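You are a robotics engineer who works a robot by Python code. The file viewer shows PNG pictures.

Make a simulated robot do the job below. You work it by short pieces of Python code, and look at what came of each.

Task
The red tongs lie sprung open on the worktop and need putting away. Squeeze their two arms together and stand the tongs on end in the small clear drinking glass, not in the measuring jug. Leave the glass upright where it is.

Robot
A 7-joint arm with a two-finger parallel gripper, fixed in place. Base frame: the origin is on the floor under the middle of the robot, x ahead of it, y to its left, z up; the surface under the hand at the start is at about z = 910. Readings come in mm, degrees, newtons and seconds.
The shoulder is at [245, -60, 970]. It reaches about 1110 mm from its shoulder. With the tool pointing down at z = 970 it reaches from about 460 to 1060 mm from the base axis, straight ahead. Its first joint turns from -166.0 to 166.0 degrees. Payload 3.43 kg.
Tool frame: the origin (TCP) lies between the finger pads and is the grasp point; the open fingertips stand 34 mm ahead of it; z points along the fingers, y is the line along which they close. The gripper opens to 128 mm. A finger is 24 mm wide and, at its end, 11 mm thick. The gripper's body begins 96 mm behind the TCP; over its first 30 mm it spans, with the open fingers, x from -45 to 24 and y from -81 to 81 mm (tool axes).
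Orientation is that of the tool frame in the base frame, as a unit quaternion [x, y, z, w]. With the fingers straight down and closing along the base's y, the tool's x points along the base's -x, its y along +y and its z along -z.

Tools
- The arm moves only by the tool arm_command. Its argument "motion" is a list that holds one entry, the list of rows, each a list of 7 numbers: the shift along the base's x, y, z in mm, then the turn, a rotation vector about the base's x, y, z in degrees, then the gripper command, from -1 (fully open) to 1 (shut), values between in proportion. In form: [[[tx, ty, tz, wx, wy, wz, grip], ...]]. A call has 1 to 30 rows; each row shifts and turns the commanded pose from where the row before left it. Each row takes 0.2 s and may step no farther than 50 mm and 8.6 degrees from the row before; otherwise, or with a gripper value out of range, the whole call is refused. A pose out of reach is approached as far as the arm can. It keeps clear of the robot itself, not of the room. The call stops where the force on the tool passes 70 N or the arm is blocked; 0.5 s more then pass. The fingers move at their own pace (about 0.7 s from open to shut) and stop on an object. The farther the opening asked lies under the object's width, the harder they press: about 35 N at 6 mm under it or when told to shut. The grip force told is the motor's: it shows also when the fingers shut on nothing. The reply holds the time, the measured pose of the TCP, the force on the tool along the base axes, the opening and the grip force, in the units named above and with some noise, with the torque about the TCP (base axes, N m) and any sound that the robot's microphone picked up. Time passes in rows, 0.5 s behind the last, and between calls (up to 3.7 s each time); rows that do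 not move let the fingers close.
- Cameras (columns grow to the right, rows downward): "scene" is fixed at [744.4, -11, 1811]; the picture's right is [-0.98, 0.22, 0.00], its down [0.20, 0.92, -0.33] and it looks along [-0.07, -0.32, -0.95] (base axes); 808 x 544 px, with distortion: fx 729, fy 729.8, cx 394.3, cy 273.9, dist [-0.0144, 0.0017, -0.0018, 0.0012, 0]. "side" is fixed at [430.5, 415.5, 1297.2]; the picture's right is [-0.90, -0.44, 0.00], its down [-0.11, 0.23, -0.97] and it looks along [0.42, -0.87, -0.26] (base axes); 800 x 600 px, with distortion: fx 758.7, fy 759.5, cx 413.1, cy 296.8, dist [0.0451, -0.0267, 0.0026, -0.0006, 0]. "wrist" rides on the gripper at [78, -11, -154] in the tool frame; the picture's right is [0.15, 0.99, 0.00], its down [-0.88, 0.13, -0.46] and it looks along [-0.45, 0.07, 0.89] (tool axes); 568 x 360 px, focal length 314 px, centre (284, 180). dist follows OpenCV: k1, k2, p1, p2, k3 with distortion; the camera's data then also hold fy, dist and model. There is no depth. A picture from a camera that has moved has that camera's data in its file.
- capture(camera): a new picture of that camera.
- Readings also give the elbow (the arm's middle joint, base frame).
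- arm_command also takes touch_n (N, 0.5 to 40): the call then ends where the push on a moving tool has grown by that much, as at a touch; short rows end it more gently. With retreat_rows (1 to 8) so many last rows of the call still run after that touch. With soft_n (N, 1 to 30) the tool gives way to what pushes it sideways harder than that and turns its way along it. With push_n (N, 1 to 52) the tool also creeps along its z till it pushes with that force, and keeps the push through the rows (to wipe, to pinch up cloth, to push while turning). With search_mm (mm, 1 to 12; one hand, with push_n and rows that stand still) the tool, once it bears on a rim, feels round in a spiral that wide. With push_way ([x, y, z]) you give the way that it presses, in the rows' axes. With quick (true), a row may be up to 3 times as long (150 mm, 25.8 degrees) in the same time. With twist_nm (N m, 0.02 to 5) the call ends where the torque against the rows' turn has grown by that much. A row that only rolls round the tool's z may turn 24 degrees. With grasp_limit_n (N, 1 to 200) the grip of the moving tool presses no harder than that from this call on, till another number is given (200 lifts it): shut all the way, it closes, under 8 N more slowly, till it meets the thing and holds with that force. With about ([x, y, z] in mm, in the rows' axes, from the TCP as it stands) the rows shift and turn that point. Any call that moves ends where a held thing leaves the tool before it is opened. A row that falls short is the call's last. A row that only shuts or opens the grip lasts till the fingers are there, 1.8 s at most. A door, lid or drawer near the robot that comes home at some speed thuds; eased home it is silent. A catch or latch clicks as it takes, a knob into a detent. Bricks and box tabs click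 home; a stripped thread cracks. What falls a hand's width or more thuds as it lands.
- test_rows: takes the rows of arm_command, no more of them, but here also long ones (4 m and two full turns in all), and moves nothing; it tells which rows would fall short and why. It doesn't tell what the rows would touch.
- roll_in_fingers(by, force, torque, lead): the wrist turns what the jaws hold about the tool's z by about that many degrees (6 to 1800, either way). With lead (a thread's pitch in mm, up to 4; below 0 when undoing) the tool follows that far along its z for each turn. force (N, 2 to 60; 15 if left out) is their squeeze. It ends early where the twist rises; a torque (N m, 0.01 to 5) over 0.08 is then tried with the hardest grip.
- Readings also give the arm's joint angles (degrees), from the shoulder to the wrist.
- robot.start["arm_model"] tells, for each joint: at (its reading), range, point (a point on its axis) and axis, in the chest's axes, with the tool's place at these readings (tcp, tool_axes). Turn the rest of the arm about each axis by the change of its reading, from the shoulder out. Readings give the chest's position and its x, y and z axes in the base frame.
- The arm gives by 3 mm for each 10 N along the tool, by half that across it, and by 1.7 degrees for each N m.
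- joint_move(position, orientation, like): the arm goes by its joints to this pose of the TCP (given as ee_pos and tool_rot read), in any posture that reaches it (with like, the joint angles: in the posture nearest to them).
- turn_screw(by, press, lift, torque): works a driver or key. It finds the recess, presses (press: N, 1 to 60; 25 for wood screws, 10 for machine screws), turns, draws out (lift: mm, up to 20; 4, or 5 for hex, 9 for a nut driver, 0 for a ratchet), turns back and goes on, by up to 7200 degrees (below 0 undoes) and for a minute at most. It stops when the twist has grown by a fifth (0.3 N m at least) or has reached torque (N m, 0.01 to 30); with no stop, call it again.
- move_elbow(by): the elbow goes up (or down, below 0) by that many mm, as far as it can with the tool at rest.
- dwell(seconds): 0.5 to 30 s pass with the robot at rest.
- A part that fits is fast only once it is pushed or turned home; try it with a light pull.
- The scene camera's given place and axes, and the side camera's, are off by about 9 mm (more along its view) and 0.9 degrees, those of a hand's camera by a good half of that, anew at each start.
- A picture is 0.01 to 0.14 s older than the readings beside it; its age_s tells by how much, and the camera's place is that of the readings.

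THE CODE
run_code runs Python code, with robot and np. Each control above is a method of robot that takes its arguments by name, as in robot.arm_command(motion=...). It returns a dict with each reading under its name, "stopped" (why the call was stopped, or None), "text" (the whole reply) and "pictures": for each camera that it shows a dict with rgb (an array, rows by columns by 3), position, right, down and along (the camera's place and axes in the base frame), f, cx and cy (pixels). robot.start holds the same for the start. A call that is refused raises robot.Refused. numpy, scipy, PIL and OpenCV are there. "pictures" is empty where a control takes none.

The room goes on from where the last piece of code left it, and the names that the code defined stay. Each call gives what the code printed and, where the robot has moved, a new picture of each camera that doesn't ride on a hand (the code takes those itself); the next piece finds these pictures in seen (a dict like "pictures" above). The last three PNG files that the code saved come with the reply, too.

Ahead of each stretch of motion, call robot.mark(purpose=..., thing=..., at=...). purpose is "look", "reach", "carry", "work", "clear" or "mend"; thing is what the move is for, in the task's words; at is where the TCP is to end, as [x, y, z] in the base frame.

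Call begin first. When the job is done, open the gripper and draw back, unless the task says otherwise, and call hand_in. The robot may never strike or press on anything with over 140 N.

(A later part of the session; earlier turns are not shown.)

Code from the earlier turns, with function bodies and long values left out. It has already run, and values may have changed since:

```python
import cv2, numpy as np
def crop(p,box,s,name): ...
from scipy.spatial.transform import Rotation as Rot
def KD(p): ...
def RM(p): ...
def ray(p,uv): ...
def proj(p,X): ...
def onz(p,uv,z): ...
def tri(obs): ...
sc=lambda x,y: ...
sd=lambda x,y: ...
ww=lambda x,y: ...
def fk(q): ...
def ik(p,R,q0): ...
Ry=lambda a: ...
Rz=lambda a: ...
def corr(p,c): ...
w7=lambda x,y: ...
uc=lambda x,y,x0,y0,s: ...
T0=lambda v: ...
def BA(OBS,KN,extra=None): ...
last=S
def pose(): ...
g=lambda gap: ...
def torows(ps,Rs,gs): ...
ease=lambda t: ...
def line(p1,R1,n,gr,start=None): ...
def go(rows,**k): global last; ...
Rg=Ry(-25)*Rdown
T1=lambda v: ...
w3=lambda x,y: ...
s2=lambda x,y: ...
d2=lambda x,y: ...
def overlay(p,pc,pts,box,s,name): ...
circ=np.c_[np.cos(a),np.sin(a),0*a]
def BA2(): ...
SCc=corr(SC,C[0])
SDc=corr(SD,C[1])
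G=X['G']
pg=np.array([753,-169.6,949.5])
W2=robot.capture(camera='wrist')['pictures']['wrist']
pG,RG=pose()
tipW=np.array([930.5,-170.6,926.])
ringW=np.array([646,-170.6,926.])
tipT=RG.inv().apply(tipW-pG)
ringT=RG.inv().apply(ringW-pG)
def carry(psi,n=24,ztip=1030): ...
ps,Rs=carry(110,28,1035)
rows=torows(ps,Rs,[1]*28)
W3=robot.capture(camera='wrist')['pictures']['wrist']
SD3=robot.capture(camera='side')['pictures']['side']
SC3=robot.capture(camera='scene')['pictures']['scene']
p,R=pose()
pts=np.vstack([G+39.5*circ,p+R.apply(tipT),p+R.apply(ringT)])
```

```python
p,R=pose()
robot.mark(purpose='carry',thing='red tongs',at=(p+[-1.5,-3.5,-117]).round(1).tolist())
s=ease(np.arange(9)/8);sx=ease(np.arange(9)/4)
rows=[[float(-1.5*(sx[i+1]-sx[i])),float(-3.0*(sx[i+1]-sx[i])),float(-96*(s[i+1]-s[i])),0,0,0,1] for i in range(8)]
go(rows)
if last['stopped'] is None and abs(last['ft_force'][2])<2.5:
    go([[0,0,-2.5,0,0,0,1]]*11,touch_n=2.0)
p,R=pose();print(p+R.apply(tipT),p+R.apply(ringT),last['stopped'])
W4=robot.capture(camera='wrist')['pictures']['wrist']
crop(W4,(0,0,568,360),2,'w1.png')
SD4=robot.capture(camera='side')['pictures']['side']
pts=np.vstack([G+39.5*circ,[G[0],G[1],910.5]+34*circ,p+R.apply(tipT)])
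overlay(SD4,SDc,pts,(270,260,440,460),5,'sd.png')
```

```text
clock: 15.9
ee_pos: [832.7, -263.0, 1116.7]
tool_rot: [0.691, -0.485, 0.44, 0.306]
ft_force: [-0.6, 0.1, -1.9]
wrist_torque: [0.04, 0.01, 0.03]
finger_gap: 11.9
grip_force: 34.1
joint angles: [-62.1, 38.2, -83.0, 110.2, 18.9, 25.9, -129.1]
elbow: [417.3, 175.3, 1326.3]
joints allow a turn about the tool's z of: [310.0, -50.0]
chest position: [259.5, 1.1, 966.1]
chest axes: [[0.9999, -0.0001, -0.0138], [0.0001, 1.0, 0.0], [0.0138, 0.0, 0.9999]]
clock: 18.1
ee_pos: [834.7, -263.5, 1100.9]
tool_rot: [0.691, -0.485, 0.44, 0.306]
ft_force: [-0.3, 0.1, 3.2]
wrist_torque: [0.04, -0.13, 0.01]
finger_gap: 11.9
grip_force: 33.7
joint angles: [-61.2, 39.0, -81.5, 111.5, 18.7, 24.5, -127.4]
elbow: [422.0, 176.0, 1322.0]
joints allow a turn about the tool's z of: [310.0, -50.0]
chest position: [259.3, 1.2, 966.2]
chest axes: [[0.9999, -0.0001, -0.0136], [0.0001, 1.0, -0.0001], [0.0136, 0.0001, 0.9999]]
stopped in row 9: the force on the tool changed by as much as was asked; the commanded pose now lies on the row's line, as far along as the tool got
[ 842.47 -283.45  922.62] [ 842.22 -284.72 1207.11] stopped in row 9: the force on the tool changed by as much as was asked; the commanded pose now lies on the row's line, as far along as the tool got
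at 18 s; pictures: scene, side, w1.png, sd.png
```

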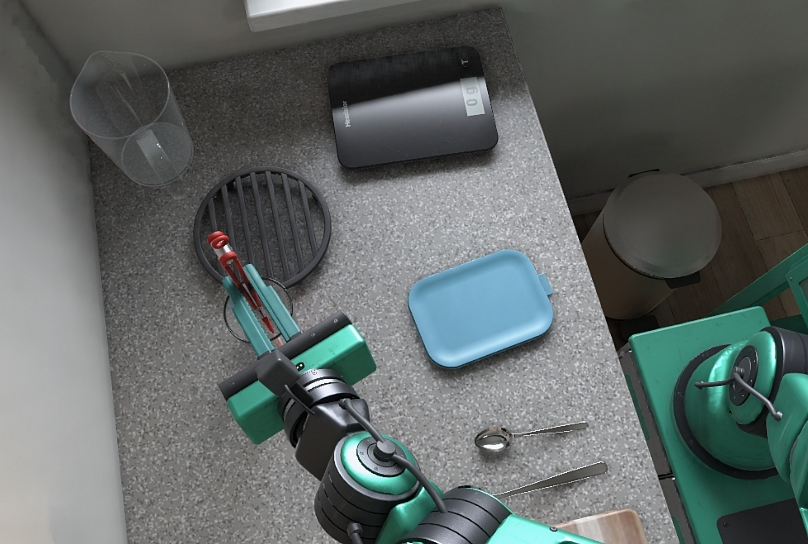

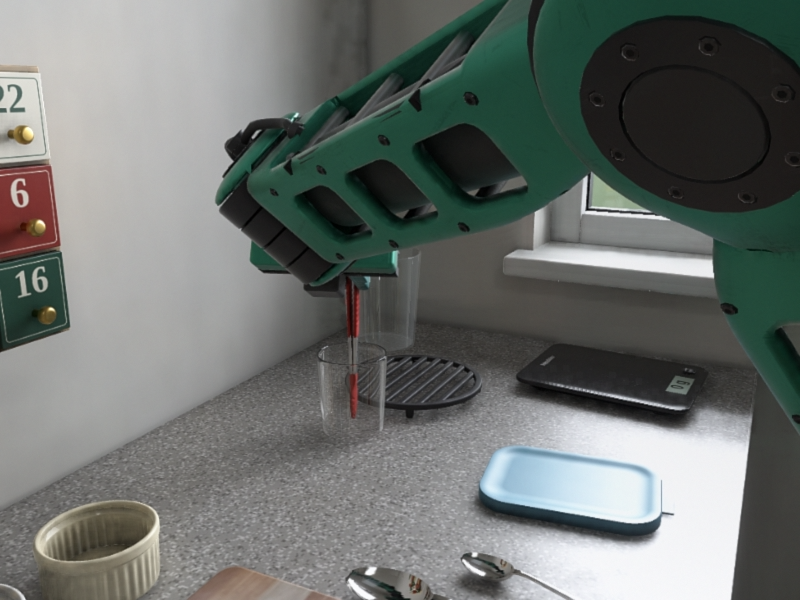

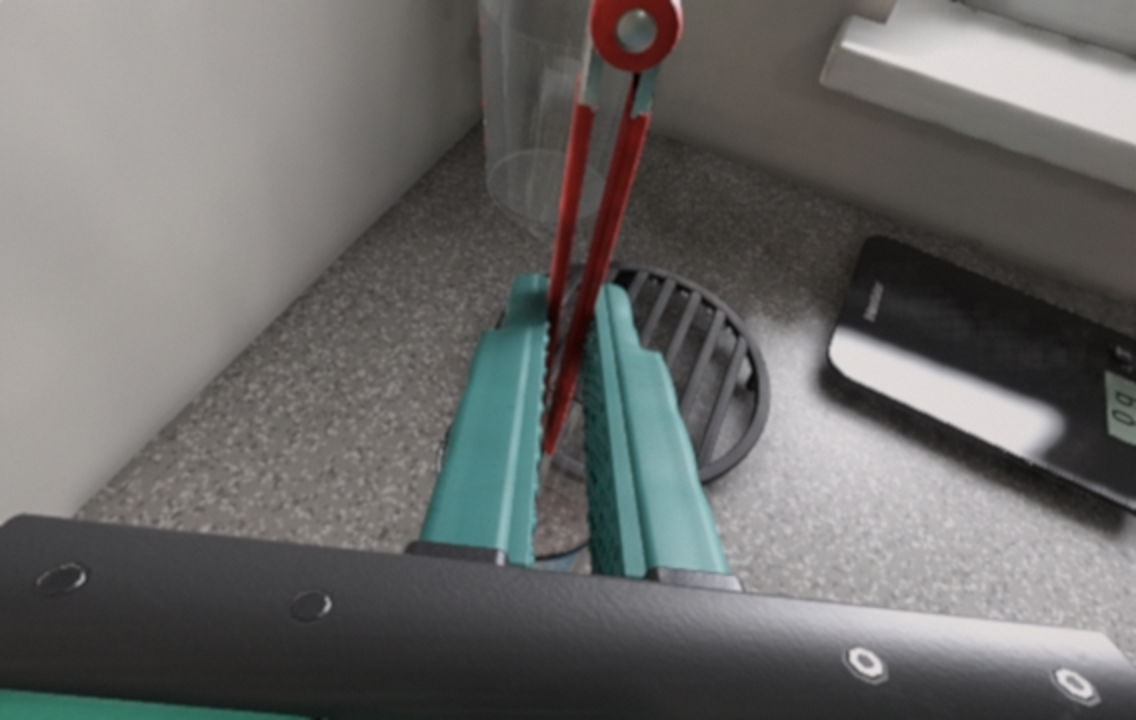

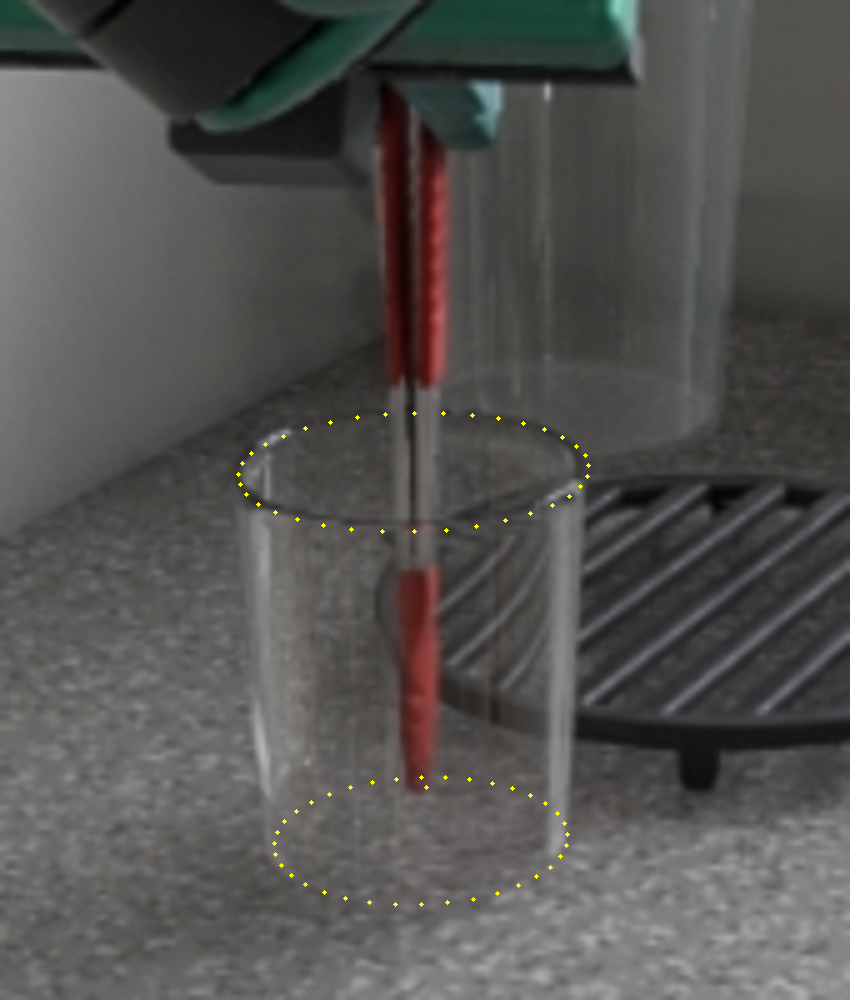

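```python
p,R=pose()
robot.mark(purpose='clear',thing='red tongs',at=p.round(1).tolist())
go([[0,0,0,0,0,0,g(x)] for x in (13,17,21,25,29,33,37,42,50,60,60)])
W5=robot.capture(camera='wrist')['pictures']['wrist']
crop(W5,(0,0,568,360),2,'w1.png')
SD5=robot.capture(camera='side')['pictures']['side'];SC5=robot.capture(camera='scene')['pictures']['scene']
pts=np.vstack([G+39.5*circ,[G[0],G[1],910.5]+34*circ])
overlay(SD5,SDc,pts,(270,260,440,460),5,'sd.png');overlay(SC5,SCc,pts,(150,160,380,390),4,'sc.png')
```

```text
clock: 21.4
ee_pos: [832.8, -263.6, 1098.5]
tool_rot: [0.693, -0.486, 0.436, 0.306]
ft_force: [0.6, -0.8, -0.2]
mean force: [-0.02, 0.19, 0.88]
wrist_torque: [-0.04, -0.01, 0.04]
finger_gap: 59.9
grip_force: 0.0
joint angles: [-61.0, 39.0, -81.4, 111.4, 18.6, 24.7, -127.6]
elbow: [423.3, 176.1, 1318.8]
joints allow a turn about the tool's z of: [310.0, -50.0]
chest position: [259.4, 1.2, 966.1]
chest axes: [[0.9999, 0.0, -0.0138], [0.0, 1.0, 0.0], [0.0138, 0.0, 0.9999]]
at 21 s; pictures: scene, side, w1.png, sd.png, sc.png
```

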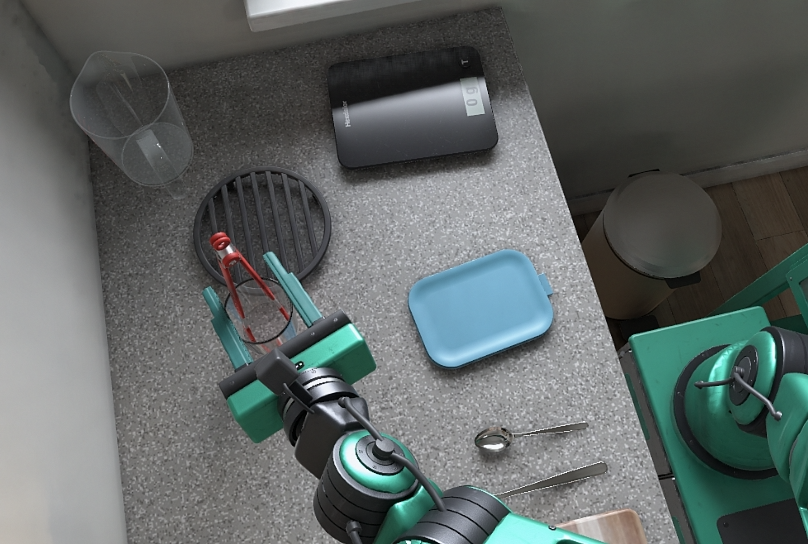

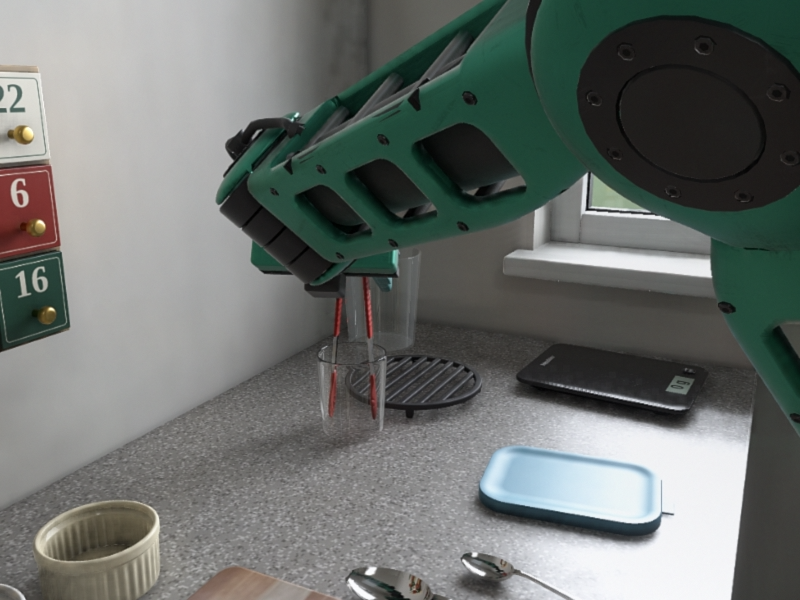

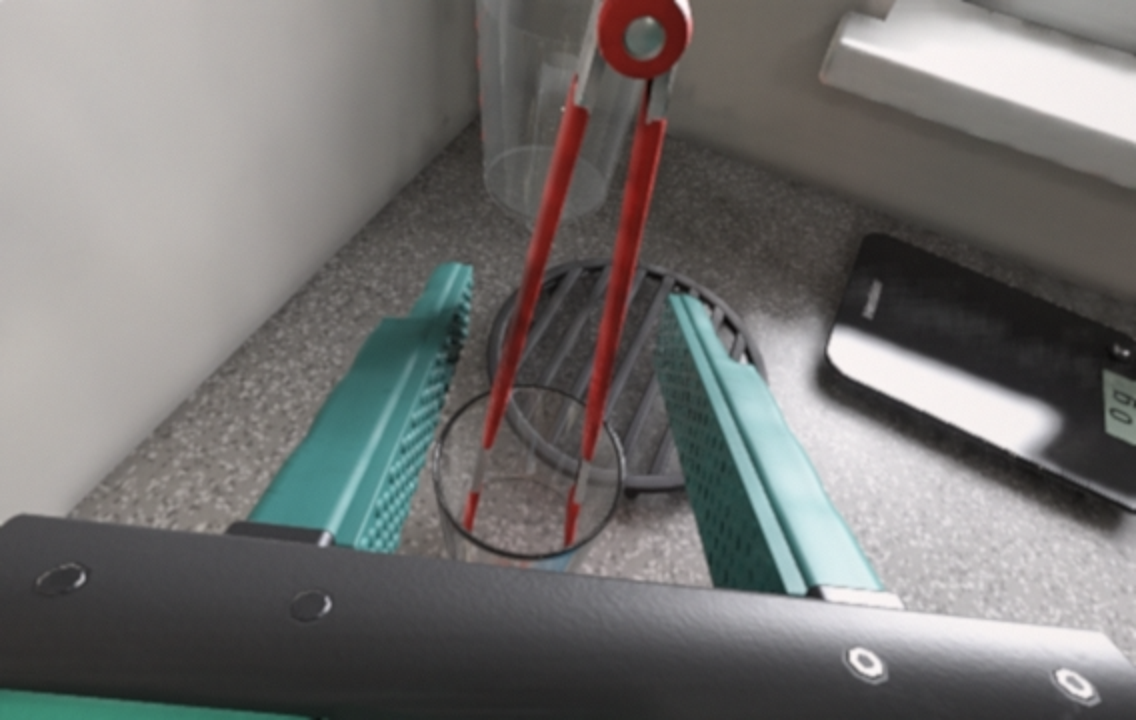

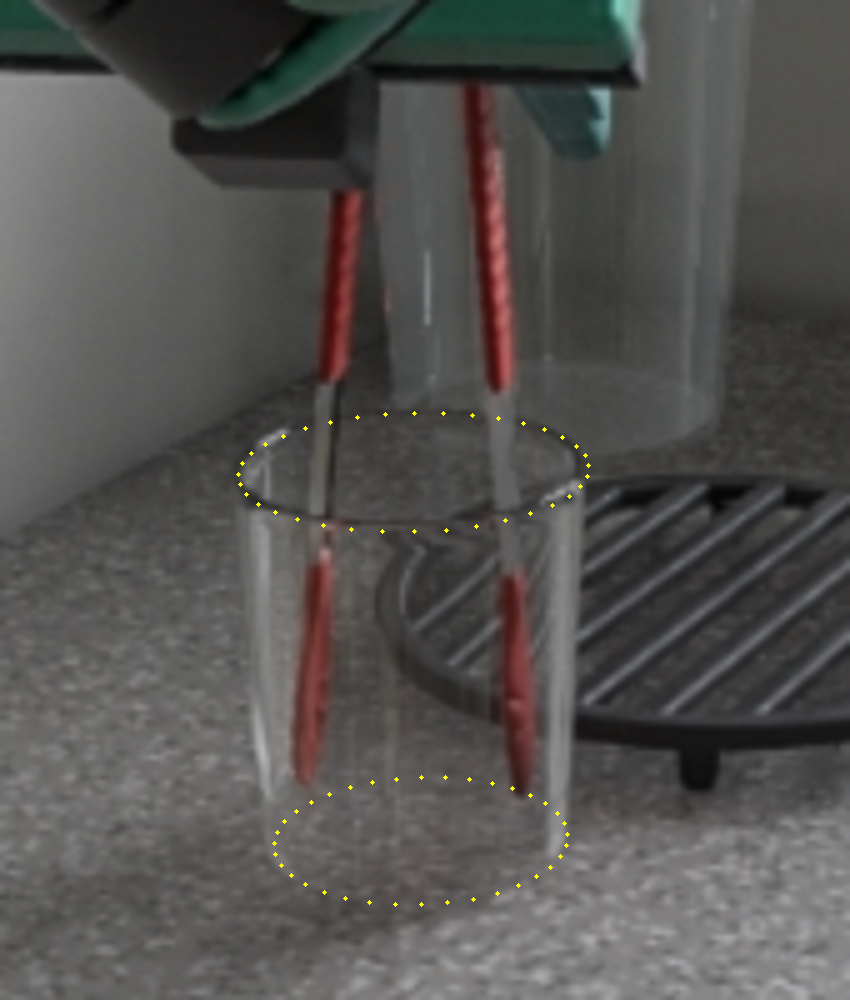

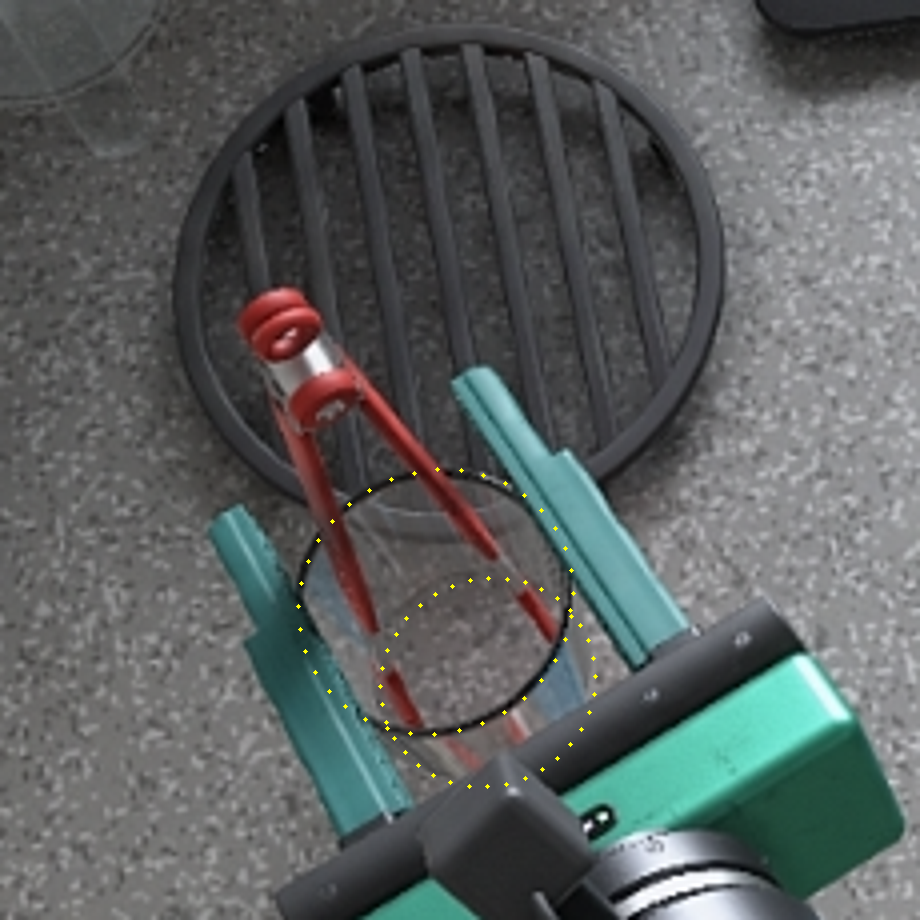

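```python
p,R=pose()
pe=p+R.apply([0,0,-150])+[0,0,20]
rows=line(pe,R,9,np.array([g(x) for x in (70,85,100,115,128,128,128,128,128)]))
q,e=ik(pe,R,np.array(last['joint angles']));el=fk(q)[2][3];print(pe,q,el)
t=robot.test_rows(motion=[rows])['text'];print(t)
if 'every row is in reach' in t and el[1]<290:
    robot.mark(purpose='clear',thing='red tongs',at=pe.round(1).tolist())
    go(rows)
    W6=robot.capture(camera='wrist')['pictures']['wrist']
    crop(W6,(0,0,568,360),2,'w1.png')
    SD6=robot.capture(camera='side')['pictures']['side'];SC6=robot.capture(camera='scene')['pictures']['scene']
    overlay(SD6,SDc,pts,(270,160,440,460),4,'sd.png');overlay(SC6,SCc,pts,(150,160,380,390),4,'sc.png')
```

```text
[ 786.78 -136.44 1183.4 ] [ -79.91   39.83  -90.61  106.24   25.41   42.23 -132.22] [ 338.02  220.9  1320.12]
every row is in reach
clock: 23.5
ee_pos: [786.9, -136.2, 1184.4]
tool_rot: [0.691, -0.483, 0.442, 0.307]
ft_force: [-0.4, -0.6, -0.7]
wrist_torque: [0.0, 0.01, -0.02]
finger_gap: 128.0
grip_force: 0.0
joint angles: [-83.4, 38.6, -92.3, 107.8, 28.2, 41.3, -133.3]
elbow: [318.8, 216.6, 1330.8]
joints allow a turn about the tool's z of: [320.0, -50.0]
chest position: [259.3, 1.2, 966.2]
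chest axes: [[0.9999, 0.0, -0.0137], [0.0, 1.0, 0.0], [0.0137, 0.0, 0.9999]]
at 24 s; pictures: scene, side, w1.png, sd.png, sc.png
```

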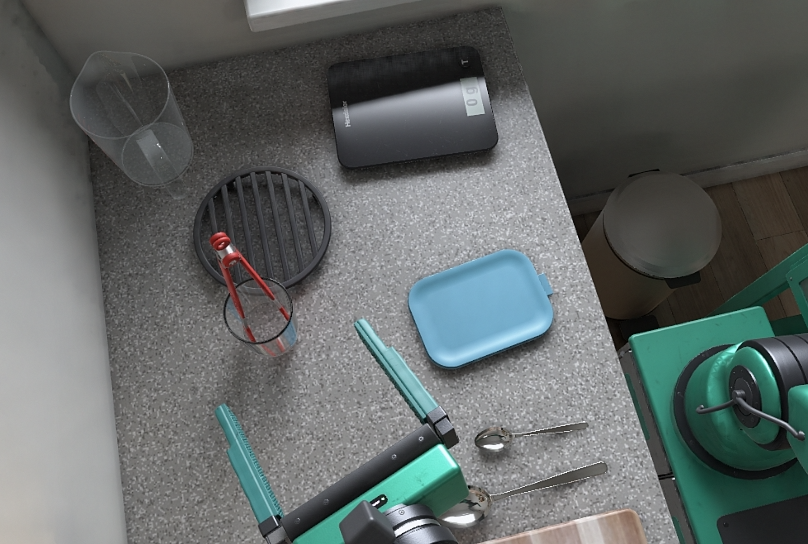

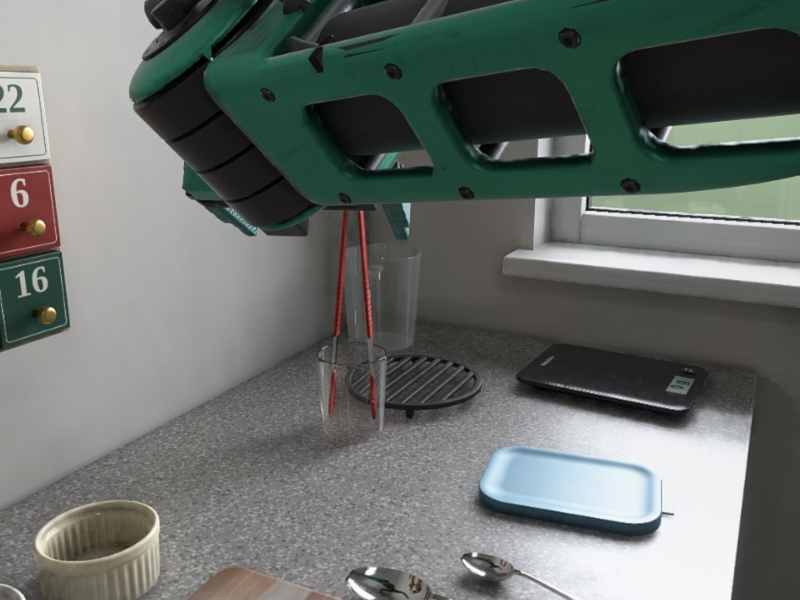

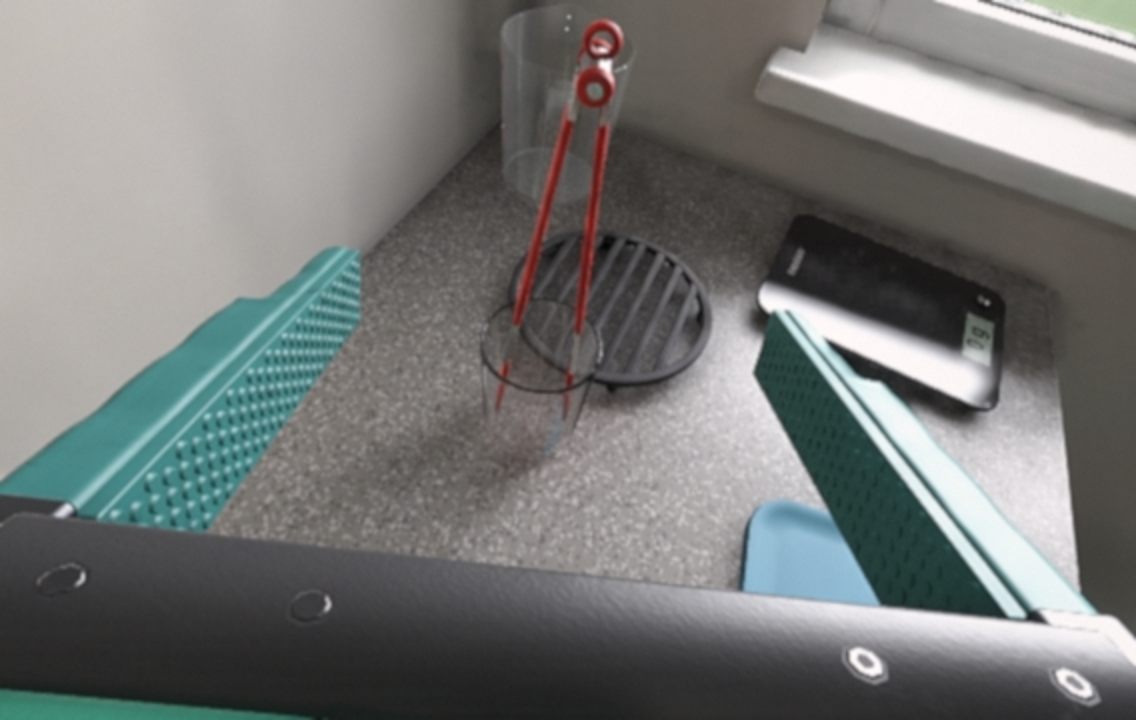

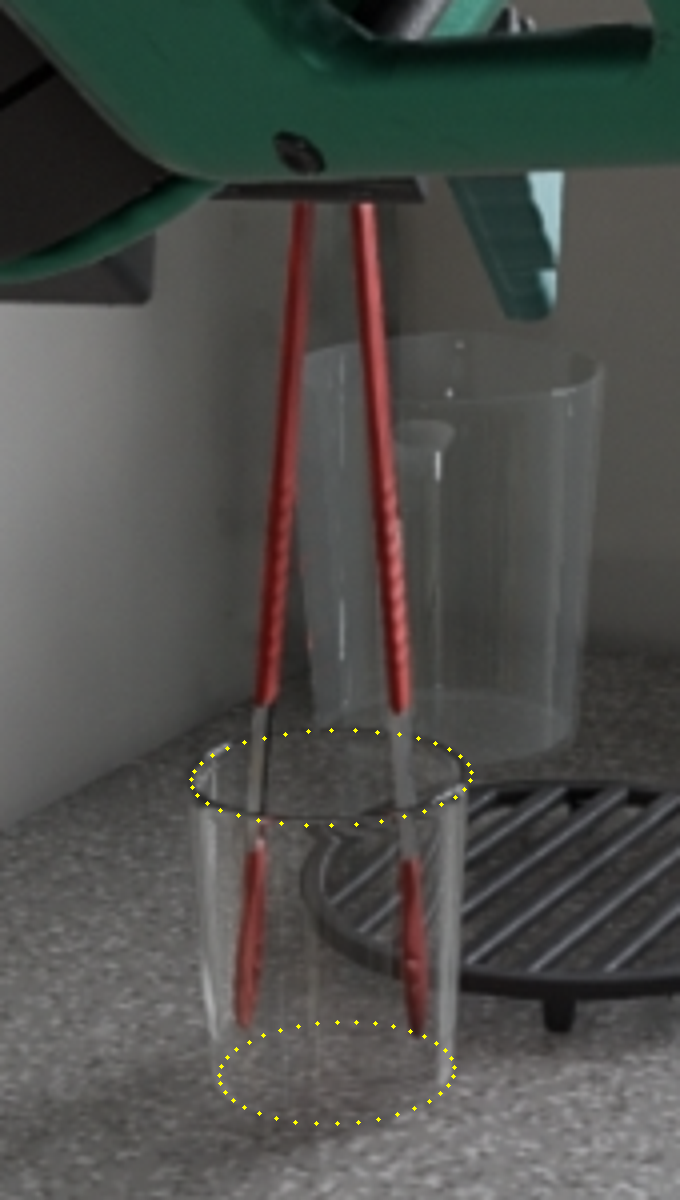

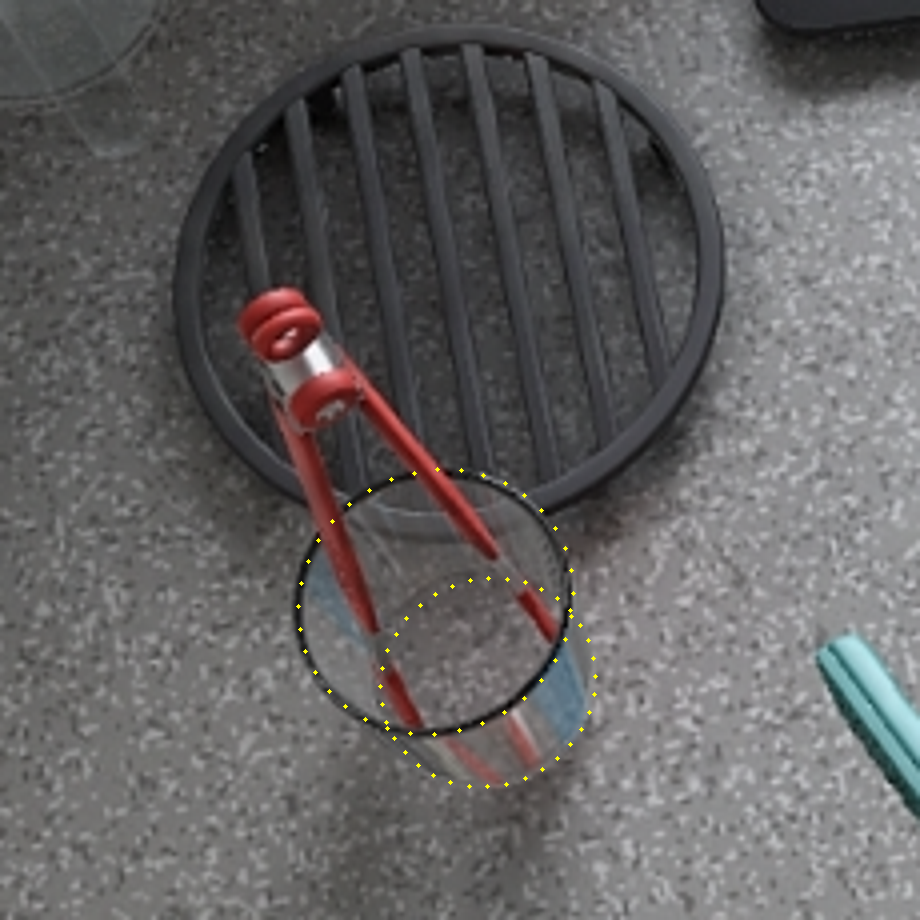

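Request:
hand_in()

```text
Handed in.
```

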